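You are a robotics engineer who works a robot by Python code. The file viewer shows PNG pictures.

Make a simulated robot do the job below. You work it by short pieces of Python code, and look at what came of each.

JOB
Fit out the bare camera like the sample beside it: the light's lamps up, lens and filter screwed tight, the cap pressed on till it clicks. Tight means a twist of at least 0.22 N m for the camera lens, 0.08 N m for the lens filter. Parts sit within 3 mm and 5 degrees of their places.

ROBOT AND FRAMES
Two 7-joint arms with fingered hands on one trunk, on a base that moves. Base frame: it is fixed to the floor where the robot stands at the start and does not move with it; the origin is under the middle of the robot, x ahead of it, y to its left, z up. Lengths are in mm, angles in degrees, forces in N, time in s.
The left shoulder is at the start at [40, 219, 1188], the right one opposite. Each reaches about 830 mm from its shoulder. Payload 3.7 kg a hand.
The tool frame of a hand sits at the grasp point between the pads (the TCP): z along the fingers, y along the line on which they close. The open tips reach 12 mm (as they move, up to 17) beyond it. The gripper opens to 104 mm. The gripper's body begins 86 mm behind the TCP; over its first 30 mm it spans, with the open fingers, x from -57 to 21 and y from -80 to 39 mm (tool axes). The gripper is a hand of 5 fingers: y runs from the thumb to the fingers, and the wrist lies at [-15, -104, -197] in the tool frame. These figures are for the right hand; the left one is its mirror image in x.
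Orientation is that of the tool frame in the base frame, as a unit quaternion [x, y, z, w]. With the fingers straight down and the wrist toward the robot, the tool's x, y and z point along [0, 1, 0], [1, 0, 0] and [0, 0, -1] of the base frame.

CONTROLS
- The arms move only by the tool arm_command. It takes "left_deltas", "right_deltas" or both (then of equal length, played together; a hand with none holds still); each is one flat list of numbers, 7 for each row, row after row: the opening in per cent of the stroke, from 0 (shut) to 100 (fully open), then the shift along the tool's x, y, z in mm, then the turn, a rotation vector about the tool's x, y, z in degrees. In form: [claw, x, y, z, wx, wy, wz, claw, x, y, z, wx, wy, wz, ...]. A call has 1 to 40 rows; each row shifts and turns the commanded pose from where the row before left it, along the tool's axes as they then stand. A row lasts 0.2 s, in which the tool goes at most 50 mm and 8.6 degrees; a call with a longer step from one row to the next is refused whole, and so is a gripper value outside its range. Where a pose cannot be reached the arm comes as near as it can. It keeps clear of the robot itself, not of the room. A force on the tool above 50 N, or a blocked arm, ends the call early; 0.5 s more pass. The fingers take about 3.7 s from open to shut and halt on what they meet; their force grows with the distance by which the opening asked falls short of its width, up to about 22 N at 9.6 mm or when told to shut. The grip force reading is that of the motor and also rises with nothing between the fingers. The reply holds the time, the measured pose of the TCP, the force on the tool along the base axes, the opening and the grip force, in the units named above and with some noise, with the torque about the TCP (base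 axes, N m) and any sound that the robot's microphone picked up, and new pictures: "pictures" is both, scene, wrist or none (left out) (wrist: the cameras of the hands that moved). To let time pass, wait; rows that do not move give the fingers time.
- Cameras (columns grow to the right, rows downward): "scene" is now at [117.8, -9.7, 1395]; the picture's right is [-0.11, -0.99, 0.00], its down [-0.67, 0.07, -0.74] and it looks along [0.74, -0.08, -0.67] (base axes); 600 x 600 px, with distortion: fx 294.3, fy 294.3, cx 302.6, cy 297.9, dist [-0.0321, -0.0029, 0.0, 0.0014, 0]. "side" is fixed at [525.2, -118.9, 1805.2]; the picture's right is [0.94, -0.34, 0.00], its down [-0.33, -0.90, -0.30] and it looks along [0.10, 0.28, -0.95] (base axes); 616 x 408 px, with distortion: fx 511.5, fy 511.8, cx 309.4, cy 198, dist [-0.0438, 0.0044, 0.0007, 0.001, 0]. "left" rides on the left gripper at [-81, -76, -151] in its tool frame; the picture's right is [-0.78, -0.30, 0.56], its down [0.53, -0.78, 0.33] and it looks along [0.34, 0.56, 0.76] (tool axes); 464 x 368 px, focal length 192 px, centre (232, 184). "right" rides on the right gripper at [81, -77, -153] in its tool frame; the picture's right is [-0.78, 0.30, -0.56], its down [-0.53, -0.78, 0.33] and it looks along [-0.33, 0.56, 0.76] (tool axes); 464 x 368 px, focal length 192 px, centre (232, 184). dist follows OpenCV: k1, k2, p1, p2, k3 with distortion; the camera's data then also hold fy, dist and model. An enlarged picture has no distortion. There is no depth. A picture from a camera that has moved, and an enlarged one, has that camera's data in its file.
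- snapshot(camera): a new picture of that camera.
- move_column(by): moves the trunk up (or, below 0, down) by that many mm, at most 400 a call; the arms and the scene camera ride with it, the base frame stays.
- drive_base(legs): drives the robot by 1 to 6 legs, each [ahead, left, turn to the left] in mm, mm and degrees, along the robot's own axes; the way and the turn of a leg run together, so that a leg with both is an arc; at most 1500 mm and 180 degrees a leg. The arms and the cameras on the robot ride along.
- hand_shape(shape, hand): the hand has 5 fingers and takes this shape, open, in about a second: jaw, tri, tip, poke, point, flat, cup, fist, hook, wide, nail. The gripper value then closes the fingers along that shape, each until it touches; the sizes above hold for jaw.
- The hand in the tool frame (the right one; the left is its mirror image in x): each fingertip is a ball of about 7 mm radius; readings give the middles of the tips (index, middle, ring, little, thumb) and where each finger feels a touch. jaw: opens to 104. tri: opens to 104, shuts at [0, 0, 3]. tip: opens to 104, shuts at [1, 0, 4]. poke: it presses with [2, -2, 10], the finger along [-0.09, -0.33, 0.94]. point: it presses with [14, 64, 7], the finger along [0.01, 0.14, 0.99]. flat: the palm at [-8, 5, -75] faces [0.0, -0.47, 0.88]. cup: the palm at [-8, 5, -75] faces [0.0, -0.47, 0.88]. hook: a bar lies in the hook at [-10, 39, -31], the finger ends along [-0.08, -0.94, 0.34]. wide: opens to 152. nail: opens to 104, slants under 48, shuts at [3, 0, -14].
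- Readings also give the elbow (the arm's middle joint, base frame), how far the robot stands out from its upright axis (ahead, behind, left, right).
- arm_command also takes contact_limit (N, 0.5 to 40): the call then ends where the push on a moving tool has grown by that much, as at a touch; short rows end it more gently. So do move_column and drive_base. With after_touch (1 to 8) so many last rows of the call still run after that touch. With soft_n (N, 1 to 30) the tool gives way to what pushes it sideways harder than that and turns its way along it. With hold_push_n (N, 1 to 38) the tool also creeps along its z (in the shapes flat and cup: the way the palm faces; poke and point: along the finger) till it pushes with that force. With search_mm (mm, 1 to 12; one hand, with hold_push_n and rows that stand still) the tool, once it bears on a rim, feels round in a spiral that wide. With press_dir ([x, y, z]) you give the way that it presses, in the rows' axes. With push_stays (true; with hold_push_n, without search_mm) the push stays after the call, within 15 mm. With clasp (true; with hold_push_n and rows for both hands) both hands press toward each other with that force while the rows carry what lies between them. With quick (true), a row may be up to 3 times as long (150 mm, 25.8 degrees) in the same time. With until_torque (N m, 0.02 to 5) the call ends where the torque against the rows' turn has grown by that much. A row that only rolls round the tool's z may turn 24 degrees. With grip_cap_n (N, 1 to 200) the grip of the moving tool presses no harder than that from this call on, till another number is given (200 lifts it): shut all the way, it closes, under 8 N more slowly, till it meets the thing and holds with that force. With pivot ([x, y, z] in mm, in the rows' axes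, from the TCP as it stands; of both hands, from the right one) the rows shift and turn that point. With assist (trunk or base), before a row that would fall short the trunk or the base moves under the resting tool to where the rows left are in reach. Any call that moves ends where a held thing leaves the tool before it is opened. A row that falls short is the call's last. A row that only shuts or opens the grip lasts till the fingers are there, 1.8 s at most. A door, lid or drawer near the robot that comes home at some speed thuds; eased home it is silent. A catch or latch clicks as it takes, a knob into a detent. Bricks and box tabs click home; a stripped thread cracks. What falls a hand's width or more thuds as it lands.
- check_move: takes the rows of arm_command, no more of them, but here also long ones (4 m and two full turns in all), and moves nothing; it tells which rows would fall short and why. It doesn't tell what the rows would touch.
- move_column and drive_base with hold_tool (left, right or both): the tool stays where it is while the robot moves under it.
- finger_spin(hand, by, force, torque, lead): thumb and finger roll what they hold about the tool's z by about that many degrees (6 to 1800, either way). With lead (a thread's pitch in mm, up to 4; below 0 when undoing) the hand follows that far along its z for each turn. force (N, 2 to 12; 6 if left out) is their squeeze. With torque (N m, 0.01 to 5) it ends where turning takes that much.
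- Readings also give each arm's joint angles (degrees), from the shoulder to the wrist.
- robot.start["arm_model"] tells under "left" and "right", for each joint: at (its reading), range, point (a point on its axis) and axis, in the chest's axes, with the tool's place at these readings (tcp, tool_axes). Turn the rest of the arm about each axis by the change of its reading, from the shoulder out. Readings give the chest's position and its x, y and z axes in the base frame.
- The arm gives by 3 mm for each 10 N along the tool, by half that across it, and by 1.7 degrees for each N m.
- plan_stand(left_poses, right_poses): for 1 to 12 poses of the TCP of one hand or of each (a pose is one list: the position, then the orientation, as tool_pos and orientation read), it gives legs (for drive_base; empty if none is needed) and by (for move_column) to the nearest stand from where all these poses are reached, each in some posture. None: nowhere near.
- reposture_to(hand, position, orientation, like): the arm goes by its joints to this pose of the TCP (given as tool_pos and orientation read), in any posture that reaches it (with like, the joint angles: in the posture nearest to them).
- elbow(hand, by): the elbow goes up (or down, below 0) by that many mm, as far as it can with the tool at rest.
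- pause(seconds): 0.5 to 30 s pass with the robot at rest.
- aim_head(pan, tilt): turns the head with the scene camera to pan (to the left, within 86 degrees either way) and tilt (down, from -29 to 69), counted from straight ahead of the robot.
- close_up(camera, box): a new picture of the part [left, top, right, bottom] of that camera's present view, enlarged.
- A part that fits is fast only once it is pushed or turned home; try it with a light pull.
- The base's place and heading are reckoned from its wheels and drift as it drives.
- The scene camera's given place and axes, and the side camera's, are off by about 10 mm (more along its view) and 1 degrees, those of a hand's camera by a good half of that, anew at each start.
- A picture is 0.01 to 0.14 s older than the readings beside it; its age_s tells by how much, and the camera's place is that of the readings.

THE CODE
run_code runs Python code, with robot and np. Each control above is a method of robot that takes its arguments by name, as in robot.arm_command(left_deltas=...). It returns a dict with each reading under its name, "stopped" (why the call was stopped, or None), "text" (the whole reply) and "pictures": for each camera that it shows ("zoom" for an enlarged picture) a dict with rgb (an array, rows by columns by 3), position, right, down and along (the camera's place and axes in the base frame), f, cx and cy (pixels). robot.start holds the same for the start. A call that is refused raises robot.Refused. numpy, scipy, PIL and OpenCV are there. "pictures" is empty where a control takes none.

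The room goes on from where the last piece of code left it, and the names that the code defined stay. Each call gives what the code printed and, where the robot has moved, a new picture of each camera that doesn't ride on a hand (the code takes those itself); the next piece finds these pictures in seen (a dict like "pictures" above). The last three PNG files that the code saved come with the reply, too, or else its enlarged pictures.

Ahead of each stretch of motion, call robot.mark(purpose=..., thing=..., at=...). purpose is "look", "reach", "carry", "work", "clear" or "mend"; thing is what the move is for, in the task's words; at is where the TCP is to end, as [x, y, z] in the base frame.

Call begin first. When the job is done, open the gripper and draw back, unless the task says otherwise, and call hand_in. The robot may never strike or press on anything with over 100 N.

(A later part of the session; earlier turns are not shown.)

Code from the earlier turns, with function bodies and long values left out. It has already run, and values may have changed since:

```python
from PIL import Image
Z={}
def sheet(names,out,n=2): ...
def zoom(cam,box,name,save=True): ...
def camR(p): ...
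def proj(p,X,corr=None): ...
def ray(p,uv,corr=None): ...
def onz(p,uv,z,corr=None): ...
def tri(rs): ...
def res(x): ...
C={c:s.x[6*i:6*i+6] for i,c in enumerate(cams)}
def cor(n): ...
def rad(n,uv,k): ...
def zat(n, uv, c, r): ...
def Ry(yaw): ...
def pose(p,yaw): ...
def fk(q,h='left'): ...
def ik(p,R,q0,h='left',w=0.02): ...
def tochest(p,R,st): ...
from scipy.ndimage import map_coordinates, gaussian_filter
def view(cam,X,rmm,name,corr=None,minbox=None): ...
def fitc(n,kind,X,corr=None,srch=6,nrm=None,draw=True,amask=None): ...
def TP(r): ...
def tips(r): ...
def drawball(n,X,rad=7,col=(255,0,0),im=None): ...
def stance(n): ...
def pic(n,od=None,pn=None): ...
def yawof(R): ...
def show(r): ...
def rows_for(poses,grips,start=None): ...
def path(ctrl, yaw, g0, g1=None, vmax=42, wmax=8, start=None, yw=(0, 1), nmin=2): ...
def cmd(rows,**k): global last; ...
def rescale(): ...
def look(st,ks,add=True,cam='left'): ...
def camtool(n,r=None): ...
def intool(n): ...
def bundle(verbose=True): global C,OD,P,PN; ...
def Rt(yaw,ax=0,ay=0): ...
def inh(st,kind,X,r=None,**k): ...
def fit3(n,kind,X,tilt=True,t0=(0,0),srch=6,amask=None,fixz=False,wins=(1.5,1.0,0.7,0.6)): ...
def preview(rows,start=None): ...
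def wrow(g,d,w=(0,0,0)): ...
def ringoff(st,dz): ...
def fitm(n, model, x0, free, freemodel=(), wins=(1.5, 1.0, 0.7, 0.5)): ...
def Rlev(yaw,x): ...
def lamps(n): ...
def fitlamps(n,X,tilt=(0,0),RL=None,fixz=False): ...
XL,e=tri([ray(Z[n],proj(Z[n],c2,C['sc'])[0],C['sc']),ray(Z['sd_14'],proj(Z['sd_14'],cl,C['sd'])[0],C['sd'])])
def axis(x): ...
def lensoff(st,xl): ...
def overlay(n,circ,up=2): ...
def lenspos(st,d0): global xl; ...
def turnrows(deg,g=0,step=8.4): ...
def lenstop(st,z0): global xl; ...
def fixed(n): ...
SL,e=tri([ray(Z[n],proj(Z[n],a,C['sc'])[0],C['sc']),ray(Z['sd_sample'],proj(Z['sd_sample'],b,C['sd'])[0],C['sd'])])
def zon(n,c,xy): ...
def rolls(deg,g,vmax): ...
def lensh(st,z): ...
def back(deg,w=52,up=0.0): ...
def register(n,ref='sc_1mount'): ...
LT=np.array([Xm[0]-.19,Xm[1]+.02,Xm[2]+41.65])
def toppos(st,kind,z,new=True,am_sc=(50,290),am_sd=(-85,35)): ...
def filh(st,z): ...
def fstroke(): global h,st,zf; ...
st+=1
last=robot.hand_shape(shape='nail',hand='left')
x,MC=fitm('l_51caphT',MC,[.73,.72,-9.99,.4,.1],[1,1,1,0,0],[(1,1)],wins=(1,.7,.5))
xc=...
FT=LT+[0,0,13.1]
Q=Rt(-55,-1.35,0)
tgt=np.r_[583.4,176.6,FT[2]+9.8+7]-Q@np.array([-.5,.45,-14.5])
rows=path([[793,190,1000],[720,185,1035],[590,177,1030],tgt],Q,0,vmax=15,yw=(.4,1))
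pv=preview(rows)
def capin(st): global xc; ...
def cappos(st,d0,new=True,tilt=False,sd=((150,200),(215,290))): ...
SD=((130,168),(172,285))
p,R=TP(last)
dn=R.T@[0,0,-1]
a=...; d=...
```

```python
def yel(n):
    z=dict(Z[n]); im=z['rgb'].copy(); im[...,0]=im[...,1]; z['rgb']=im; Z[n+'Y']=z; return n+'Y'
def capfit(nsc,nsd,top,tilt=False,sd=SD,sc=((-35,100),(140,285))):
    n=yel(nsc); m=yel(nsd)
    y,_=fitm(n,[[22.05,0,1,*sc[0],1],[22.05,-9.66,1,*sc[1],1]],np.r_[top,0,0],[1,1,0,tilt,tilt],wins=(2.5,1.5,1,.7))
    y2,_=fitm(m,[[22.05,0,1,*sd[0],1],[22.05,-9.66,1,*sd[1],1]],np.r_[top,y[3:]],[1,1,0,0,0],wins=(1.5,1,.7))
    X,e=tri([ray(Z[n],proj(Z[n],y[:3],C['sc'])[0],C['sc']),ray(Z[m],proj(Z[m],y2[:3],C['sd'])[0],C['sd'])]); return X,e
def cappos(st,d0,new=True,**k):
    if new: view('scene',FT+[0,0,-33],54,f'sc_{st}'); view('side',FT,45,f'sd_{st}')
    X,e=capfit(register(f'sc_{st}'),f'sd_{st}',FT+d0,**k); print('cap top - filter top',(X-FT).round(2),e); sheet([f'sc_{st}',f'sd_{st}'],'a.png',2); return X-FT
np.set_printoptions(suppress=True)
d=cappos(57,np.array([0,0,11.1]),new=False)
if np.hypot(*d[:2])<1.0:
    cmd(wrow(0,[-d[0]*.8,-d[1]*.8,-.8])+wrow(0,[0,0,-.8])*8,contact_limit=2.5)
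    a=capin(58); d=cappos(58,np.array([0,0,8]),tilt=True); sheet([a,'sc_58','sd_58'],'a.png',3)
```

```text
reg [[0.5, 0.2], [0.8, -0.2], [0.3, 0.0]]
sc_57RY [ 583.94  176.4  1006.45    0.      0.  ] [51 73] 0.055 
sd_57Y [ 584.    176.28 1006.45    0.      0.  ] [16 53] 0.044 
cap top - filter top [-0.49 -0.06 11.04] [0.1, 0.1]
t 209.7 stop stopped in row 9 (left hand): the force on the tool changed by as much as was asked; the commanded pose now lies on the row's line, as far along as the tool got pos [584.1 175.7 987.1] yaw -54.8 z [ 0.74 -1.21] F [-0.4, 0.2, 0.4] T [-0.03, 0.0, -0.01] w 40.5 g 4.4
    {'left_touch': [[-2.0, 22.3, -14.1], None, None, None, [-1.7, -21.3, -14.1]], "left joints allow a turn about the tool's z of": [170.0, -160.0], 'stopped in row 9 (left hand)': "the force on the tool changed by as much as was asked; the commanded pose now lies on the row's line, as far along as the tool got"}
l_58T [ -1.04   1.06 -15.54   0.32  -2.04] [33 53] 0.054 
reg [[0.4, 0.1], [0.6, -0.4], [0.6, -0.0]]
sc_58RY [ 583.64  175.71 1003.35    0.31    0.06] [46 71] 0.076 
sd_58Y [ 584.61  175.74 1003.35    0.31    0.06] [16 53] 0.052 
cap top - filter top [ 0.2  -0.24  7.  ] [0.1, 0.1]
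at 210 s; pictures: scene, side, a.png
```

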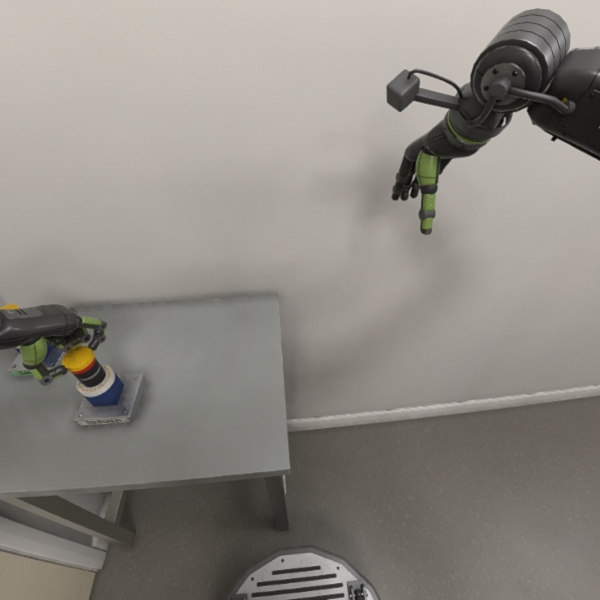

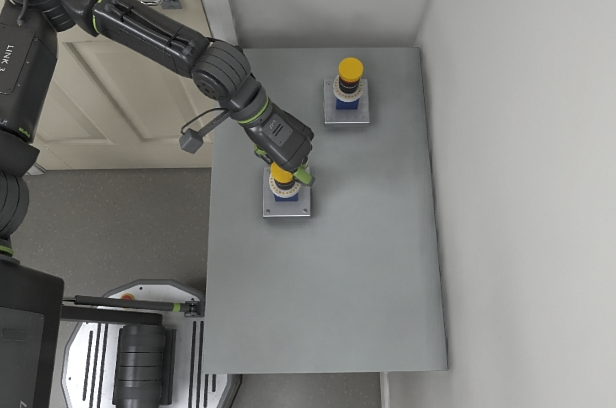

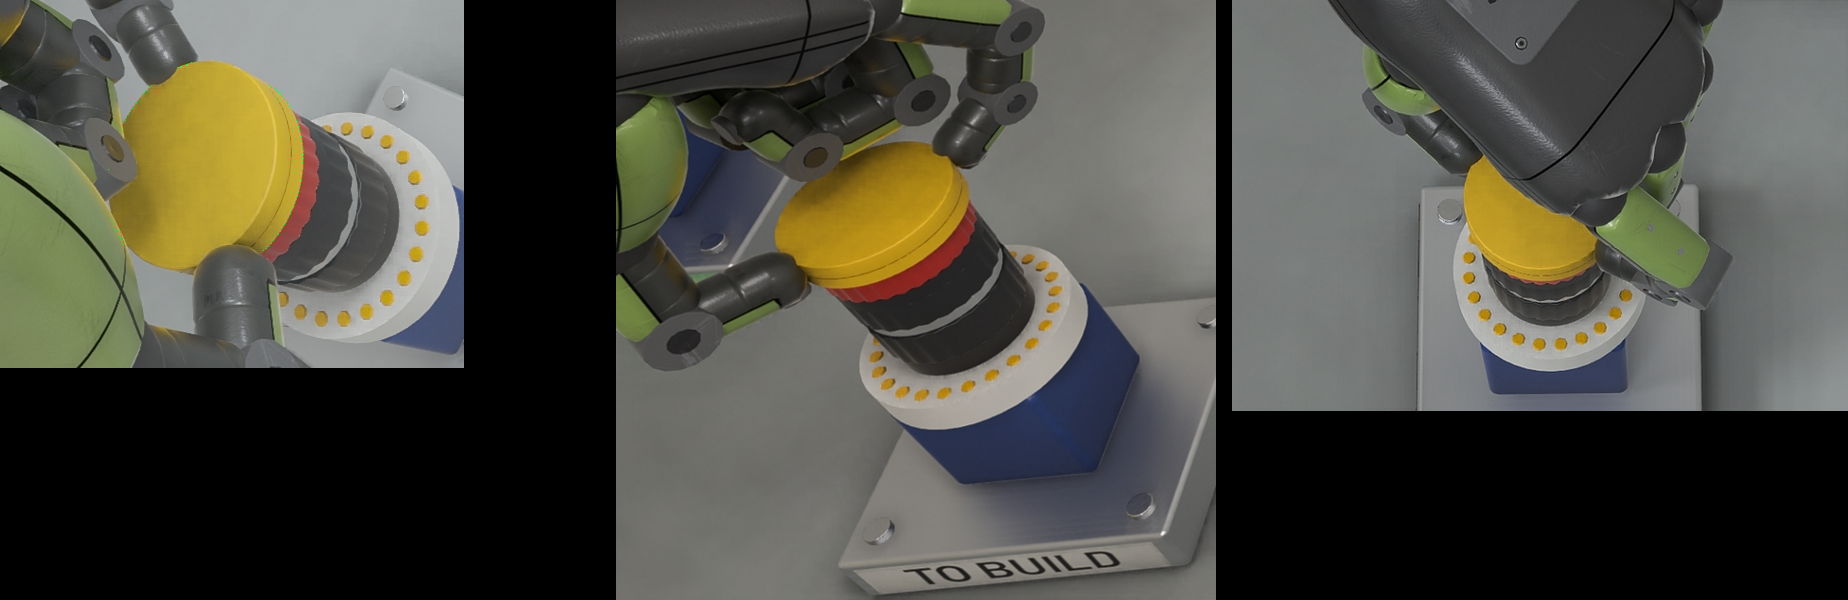

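```python
robot.mark(purpose='work',thing='lens cap',at=[584,176,984])
cmd([0,0,0,0,0,0,0],grip_cap_n=17)
print(last['left_fingertips']); a=capin(59); d=cappos(59,d,tilt=True)
if d[2]<8 and last['left_grasp_force']>8:
    cmd(wrow(0,[0,0,-1])*7,contact_limit=16)
    print(last['text'][-300:]); print(last['left_fingertips'])
    a=capin(60); d=cappos(60,np.array([0,0,6.5]),tilt=True); sheet([a,'sc_60','sd_60'],'a.png',3)
```

```text
t 210.4 stop None pos [584.  176.8 988.5] yaw -54.8 z [ 0.74 -1.21] F [0.5, -0.4, 2.6] T [0.02, 0.0, 0.04] w 37.8 g 17.5
    {'left_mean force': [0.06, -0.48, 2.21], 'left_touch': [[-1.5, 22.7, -11.4], None, None, None, [-1.4, -22.7, -11.0]], 'right_mean force': [0.23, 0.36, 0.37], "left joints allow a turn about the tool's z of": [170.0, -160.0]}
[[-1.7, 25.4, -15.2], [8.6, -3.1, -57.0], [24.7, -4.5, -64.2], [37.5, -5.4, -69.8], [-1.9, -28.7, -13.9]]
l_59T [ -1.53   0.33 -15.76   0.32  -2.68] [29 54] 0.059 
reg [[0.1, 0.0], [0.3, 0.0], [0.2, -0.0]]
sc_59RY [ 584.69  176.8  1002.35   -0.13    0.04] [68 73] 0.06 
sd_59Y [ 584.7   176.69 1002.35   -0.13    0.04] [15 53] 0.039 
cap top - filter top [0.21 0.33 6.99] [0.1, 0.1]
t 212.0 stop None pos [584.9 175.4 984.9] yaw -54.8 z [ 1.03 -1.36] F [-1.2, -0.1, 8.5] T [-0.03, -0.04, 0.0] w 39.7 g 16.7
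    {'left_touch': [[-2.3, 21.2, -12.3], None, None, None, [-2.4, -22.8, -14.8]], "left joints allow a turn about the tool's z of": [170.0, -160.0], 'heard': 'snap'}
, -160.0]
trunk travel left (down, up): [-422.0, 49.0]
robot x, y, heading: [64.4, 8.1, -20.1]
stands out: [623.0, 329.0, 599.0, 506.0]
chest position: [67.5, 13.7, 1185.8]
chest axes: [[0.9392, -0.3433, -0.001], [0.3433, 0.9392, 0.0], [0.0009, -0.0003, 1.0]]
head pan, tilt: [-6.0, 42.0]
heard: snap
[[-1.8, 25.6, -14.3], [8.3, -2.7, -59.0], [25.0, -4.6, -65.1], [36.6, -5.0, -69.4], [-1.6, -27.4, -14.9]]
l_60T [ -0.68   0.97 -14.91   0.3   -1.87] [32 53] 0.054 
reg [[0.4, 0.2], [0.6, -0.2], [0.5, -0.1]]
sc_60RY [ 583.76  176.08 1001.85    0.34   -0.4 ] [68 71] 0.071 
sd_60Y [ 584.46  176.05 1001.85    0.34   -0.4 ] [15 53] 0.04 
cap top - filter top [ 0.04 -0.02  5.77] [0.1, 0.1]
at 212 s; pictures: scene, side, a.png
```

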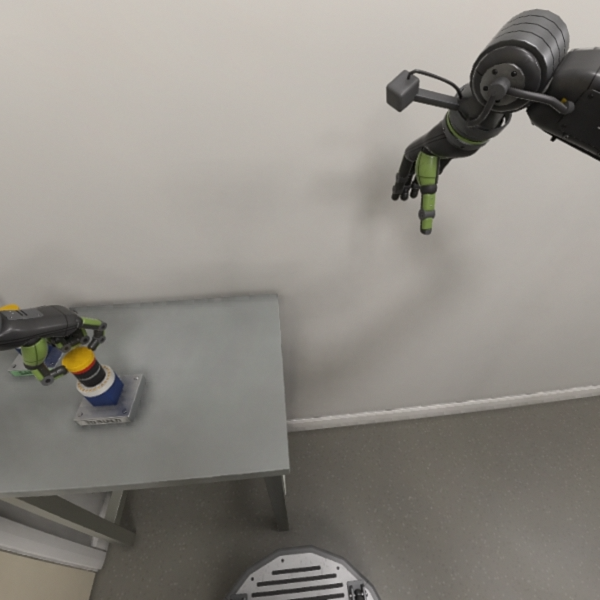

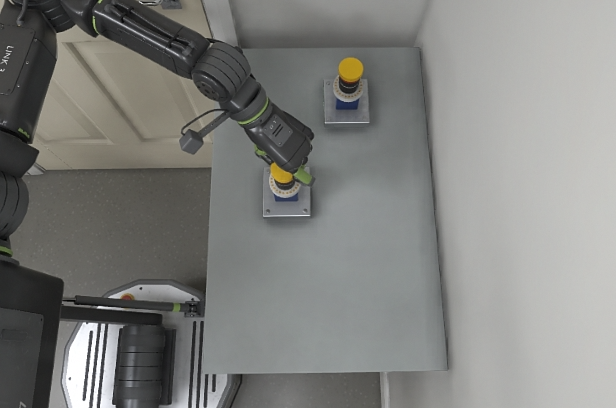

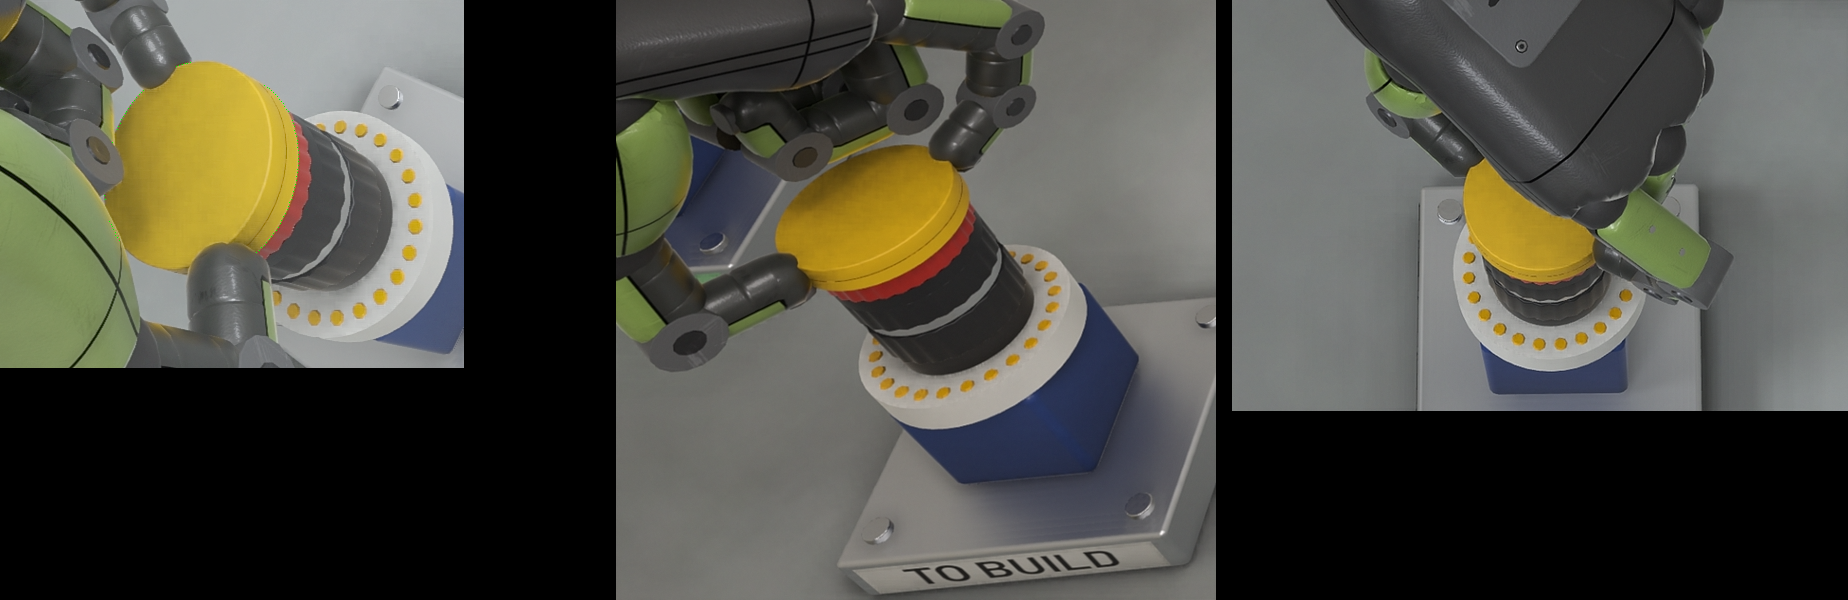

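```python
still=[0,0,0,0,0,0,0]*2
cmd(wrow(0,[0,0,2])*2+still)
for i in range(4):
    fz=last.get('left_mean force',last['left_contact_force'])[2]
    if fz<-1.0 or last['stopped'] or 'heard' in last: break
    cmd(wrow(0,[0,0,float(np.clip((fz+1.8)/2.0,.6,2.5))])+still)
d=cappos(61,np.array([0,0,5.9]),tilt=True)
```

```text
t 212.9 stop None pos [584.2 176.1 986.5] yaw -55.0 z [ 0.81 -1.43] F [0.6, -0.8, 4.3] T [-0.05, -0.01, -0.01] w 38.3 g 17.4
    {'left_mean force': [0.6, -1.17, 4.27], 'left_touch': [[-2.5, 20.8, -12.2], None, None, None, [-2.3, -22.3, -14.2]], 'right_mean force': [0.16, -0.17, 0.2], "left joints allow a turn about the tool's z of": [170.0, -160.0]}
t 213.6 stop None pos [584.4 176.2 986.3] yaw -55.0 z [ 0.74 -1.21] F [0.9, -1.8, -0.3] T [-0.06, -0.03, -0.03] w 37.9 g 16.7
    {'left_mean force': [0.72, -2.29, -0.04], 'left_touch': [[-2.0, 21.5, -12.9], None, None, None, [-1.7, -21.8, -13.2]], 'right_mean force': [0.23, 0.0, 0.18], "left joints allow a turn about the tool's z of": [170.0, -160.0]}
t 214.3 stop None pos [584.5 176.3 986.5] yaw -55.0 z [ 0.74 -1.21] F [1.1, -0.2, -1.9] T [-0.18, -0.11, -0.07] w 37.2 g 16.8
    {'left_mean force': [0.94, -0.42, -1.69], 'left_touch': [[-1.7, 22.2, -12.0], None, None, None, [-2.3, -22.1, -10.9]], 'right_mean force': [-0.06, 0.14, 0.15], "left joints allow a turn about the tool's z of": [170.0, -160.0]}
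reg [[0.7, -0.1], [0.7, -0.2], [0.3, 0.1]]
sc_61RY [ 584.38  176.48 1001.25    0.05   -0.18] [68 73] 0.067 
sd_61Y [ 584.48  176.3  1001.25    0.05   -0.18] [15 53] 0.039 
cap top - filter top [-0.01  0.01  5.8 ] [0.1, 0.1]
at 214 s; pictures: scene, side, a.png
```

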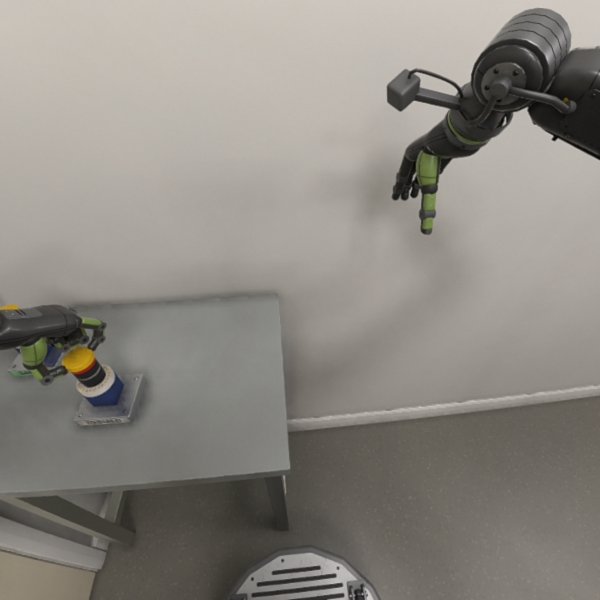

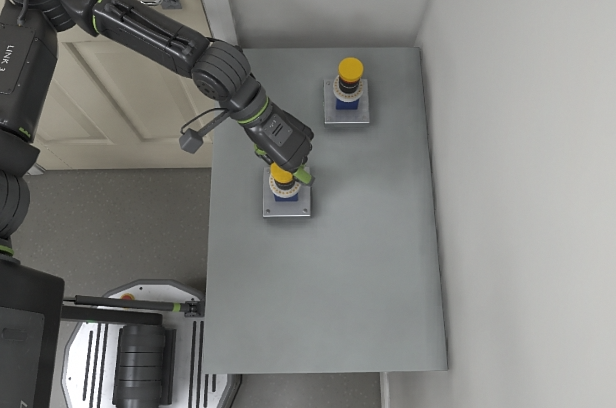

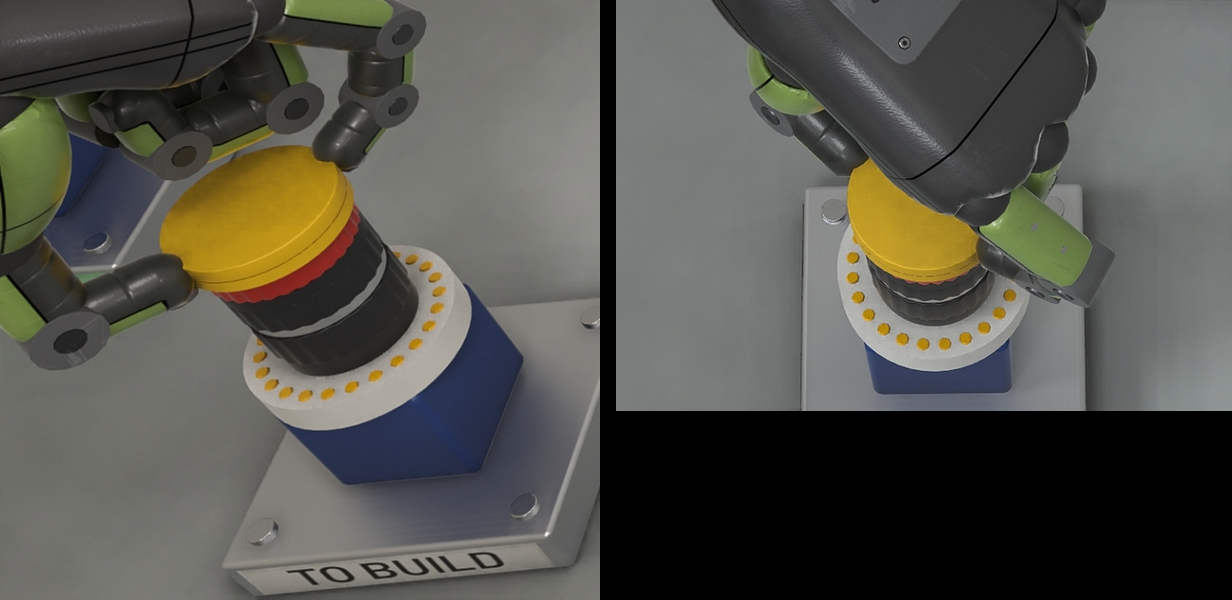

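```python
end=[520,230,1130]
robot.mark(purpose='clear',thing='lens cap',at=end)
cmd([60/1.04,0,0,0,0,0,0]); print(last['left_fingertips'])
rows=path([[584,176,1060],[575,185,1110],end],-30,60,104,vmax=32,yw=(.3,1))
c=robot.check_move(left_deltas=rows)['text']; print(preview(rows).round(0).tolist(),c[:200])
if c.startswith('every') and 'left_touch' not in last: cmd(rows)
print(last['left_elbow'])
```

```text
t 215.7 stop None pos [584.3 177.7 987.1] yaw -54.8 z [ 0.63 -1.24] F [-0.2, 0.5, 0.2] T [-0.04, 0.01, -0.03] w 59.7 g 0.0
    {'left_mean force': [0.38, -0.11, -0.32], 'right_mean force': [0.04, 0.04, -0.22], "left joints allow a turn about the tool's z of": [170.0, -160.0]}
[[0.0, 37.2, -5.6], [7.8, -4.4, -47.7], [25.1, -6.9, -56.3], [36.4, -7.9, -61.6], [-0.3, -38.2, -5.9]]
[[584.0, 178.0, 994.0, -55.0], [584.0, 178.0, 1014.0, -55.0], [581.0, 180.0, 1046.0, -54.0], [573.0, 186.0, 1076.0, -48.0], [560.0, 197.0, 1102.0, -42.0], [540.0, 214.0, 1120.0, -35.0], [525.0, 226.0, 1128.0, -31.0], [520.0, 230.0, 1130.0, -30.0]] every row is in reach
left fingertips at the last pose, as now bent (base frame): [[552.0, 210.0, 1136.0], [521.0, 237.0, 1179.0], [527.0, 253.0, 1187.0], [531.0, 263.0, 1193.0], [487.0, 247.0, 1137.0
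t 217.7 stop None pos [ 519.2  229.6 1130.1] yaw -30.0 z [ 0.11 -0.2 ] F [-0.4, 0.3, 0.0] T [0.05, 0.03, 0.02] w 96.8 g 0.1
    {"left joints allow a turn about the tool's z of": [190.0, -140.0]}
[284.2, 504.3, 1187.5]
at 218 s; pictures: scene, side
```

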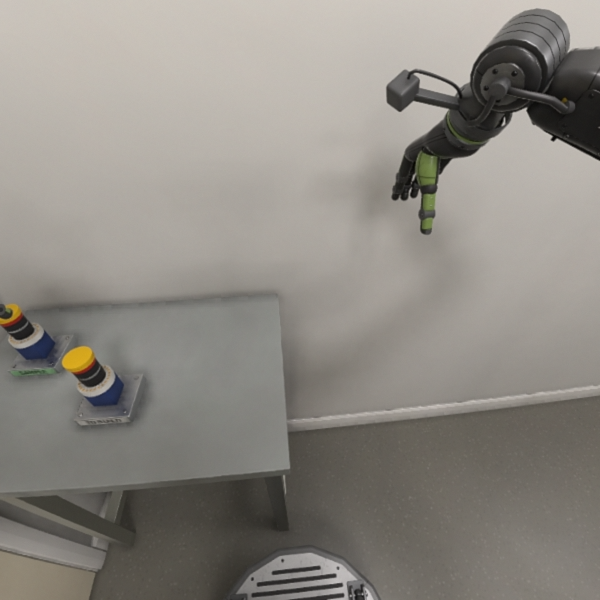

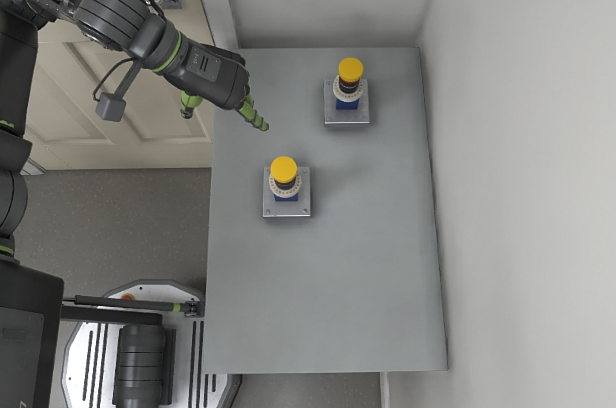

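```python
d=cappos(62,np.array([0,0,5.9]),tilt=True,sd=((-10,160),(175,335)))
print('built: cap top over lamps',(FT+d-XL).round(2))
Xs,e=capfit(fixed('sc_sample'),'sd_sample',SL+[0,0,60.6],sd=((-10,140),(175,320))); print('sample: cap top over lamps',(Xs-SL).round(2),e)
def unwrap(n,R_,z0,z1):
    A=np.radians(np.arange(150,290,.25)); zs=np.arange(z1,z0,-.1)
    Q=np.stack(np.broadcast_arrays(LT[0]+R_*np.cos(A)[None],LT[1]+R_*np.sin(A)[None],zs[:,None]),-1)
    uv=proj(Z[n],Q.reshape(-1,3),C['sc'])
    return np.stack([map_coordinates(Z[n]['rgb'][...,c].astype(float),[uv[:,1],uv[:,0]],order=3).reshape(Q.shape[:2]) for c in range(3)],-1)
ns=['sc_33R',f'sc_{st-1}R','sc_56R','sc_62R']; print(ns)
U={n:unwrap(n,19.6,LT[2]-22,LT[2]+6) for n in ns}
Image.fromarray(np.vstack([(255*(np.clip(U[n],0,255)/255)**.6).astype(np.uint8) for n in ns])).save('u.png')
def phase(n,r0,r1,ch):
    s_=U[n][r0:r1,200:,ch].mean(0); s_=s_-gaussian_filter(s_,25); A=np.radians(np.arange(150,290,.25))[200:]; w=np.hanning(len(A))
    return lambda N:np.sum(s_*w*np.exp(1j*N*A))
for nm,r0,r1,ch,ks in [('filter',45,75,0,ns[1:]),('lens',200,228,1,ns)]:
    f=phase('sc_62R',r0,r1,ch); N=max(range(18,48),key=lambda N:abs(f(N)))
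    print(nm,N,[round(np.degrees(np.angle(phase(n,r0,r1,ch)(N)))/N,2) for n in ks])
view('side',(SL+XL)/2+[0,0,20],150,'sd_fin'); view('left',FT-[0,0,30],70,'l_fin'); sheet(['sc_62','sd_fin','l_fin'],'a.png',3)
```

```text
reg [[0.3, 0.3], [0.6, -0.3], [0.1, 0.1]]
sc_62RY [ 584.44  176.46 1001.25   -0.27   -0.01] [68 73] 0.053 
sd_62Y [ 584.33  176.28 1001.25   -0.27   -0.01] [85 71] 0.034 
cap top - filter top [-0.17 -0.1   6.01] [0.1, 0.1]
built: cap top over lamps [-0.18 -0.47 60.72]
sc_sampleFY [ 761.    316.56 1001.82    0.      0.  ] [23 73] 0.097 
sd_sampleY [ 760.69  316.28 1001.82    0.      0.  ] [75 73] 0.039 
sample: cap top over lamps [-0.17  0.02 60.8 ] [0.1, 0.1]
['sc_33R', 'sc_46R', 'sc_56R', 'sc_62R']
filter 29 [np.float64(0.9), np.float64(-1.18), np.float64(-1.14)]
lens 23 [np.float64(0.72), np.float64(1.0), np.float64(0.88), np.float64(0.83)]
at 227 s; pictures: u.png, a.png
```

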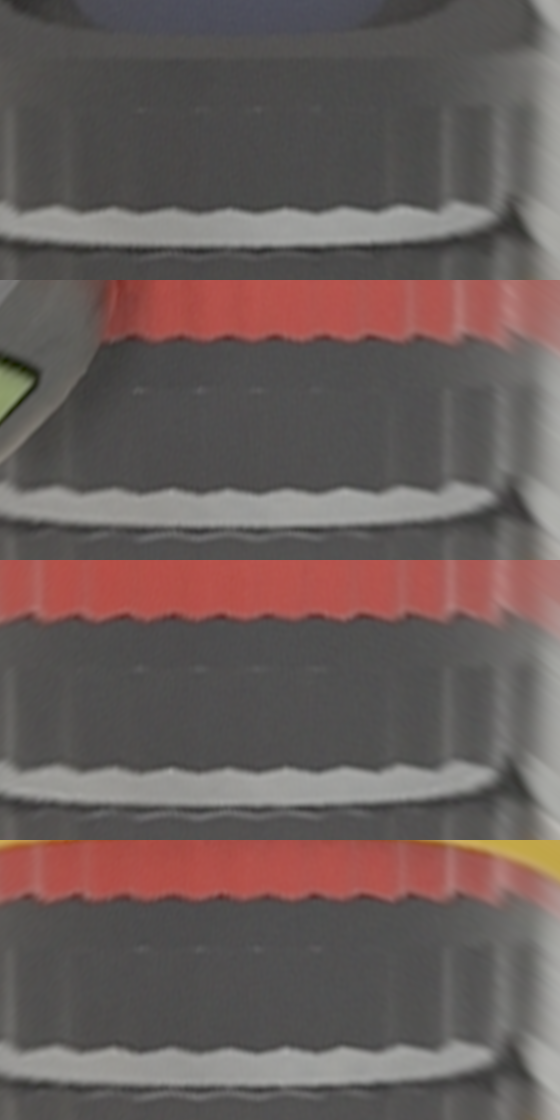

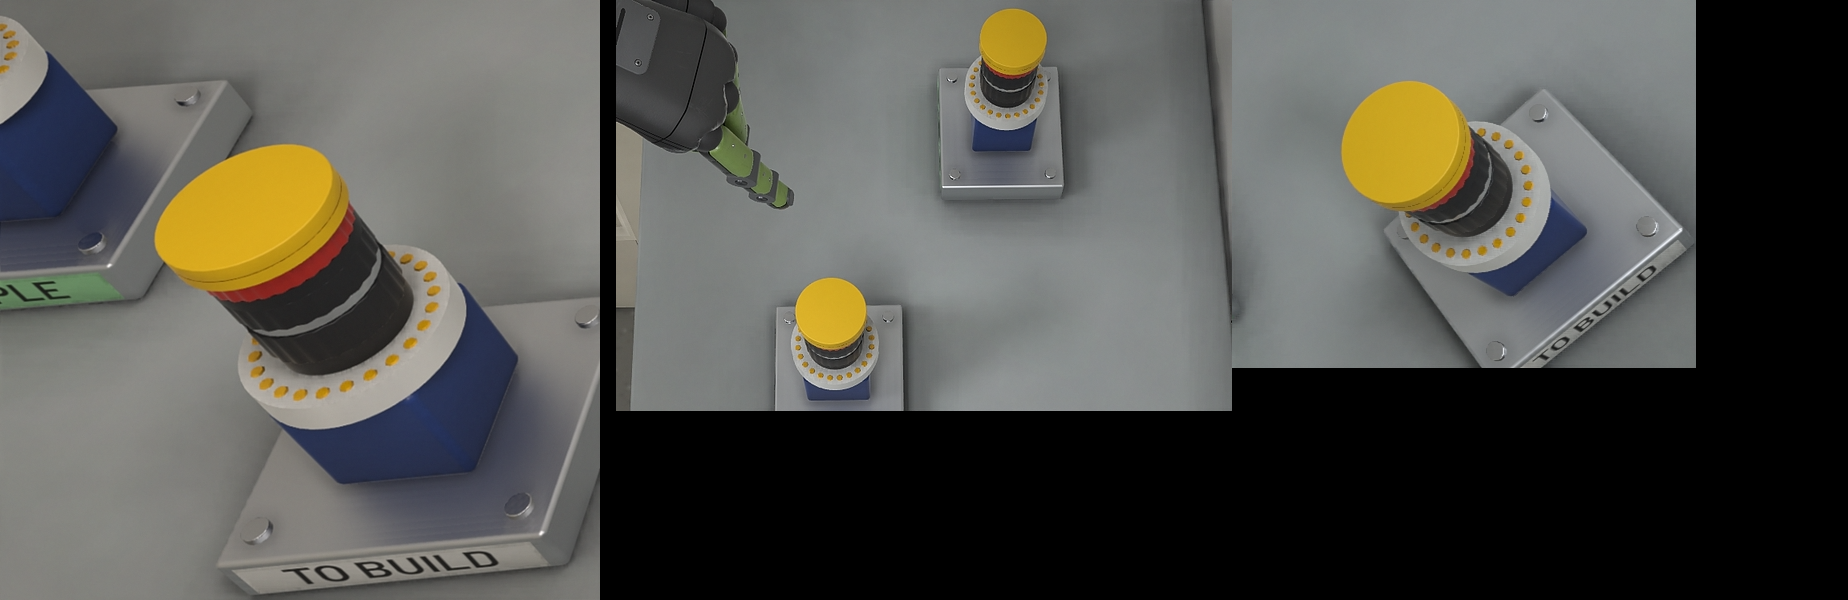

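Request:
hand_in()

```text
Handed in.
```

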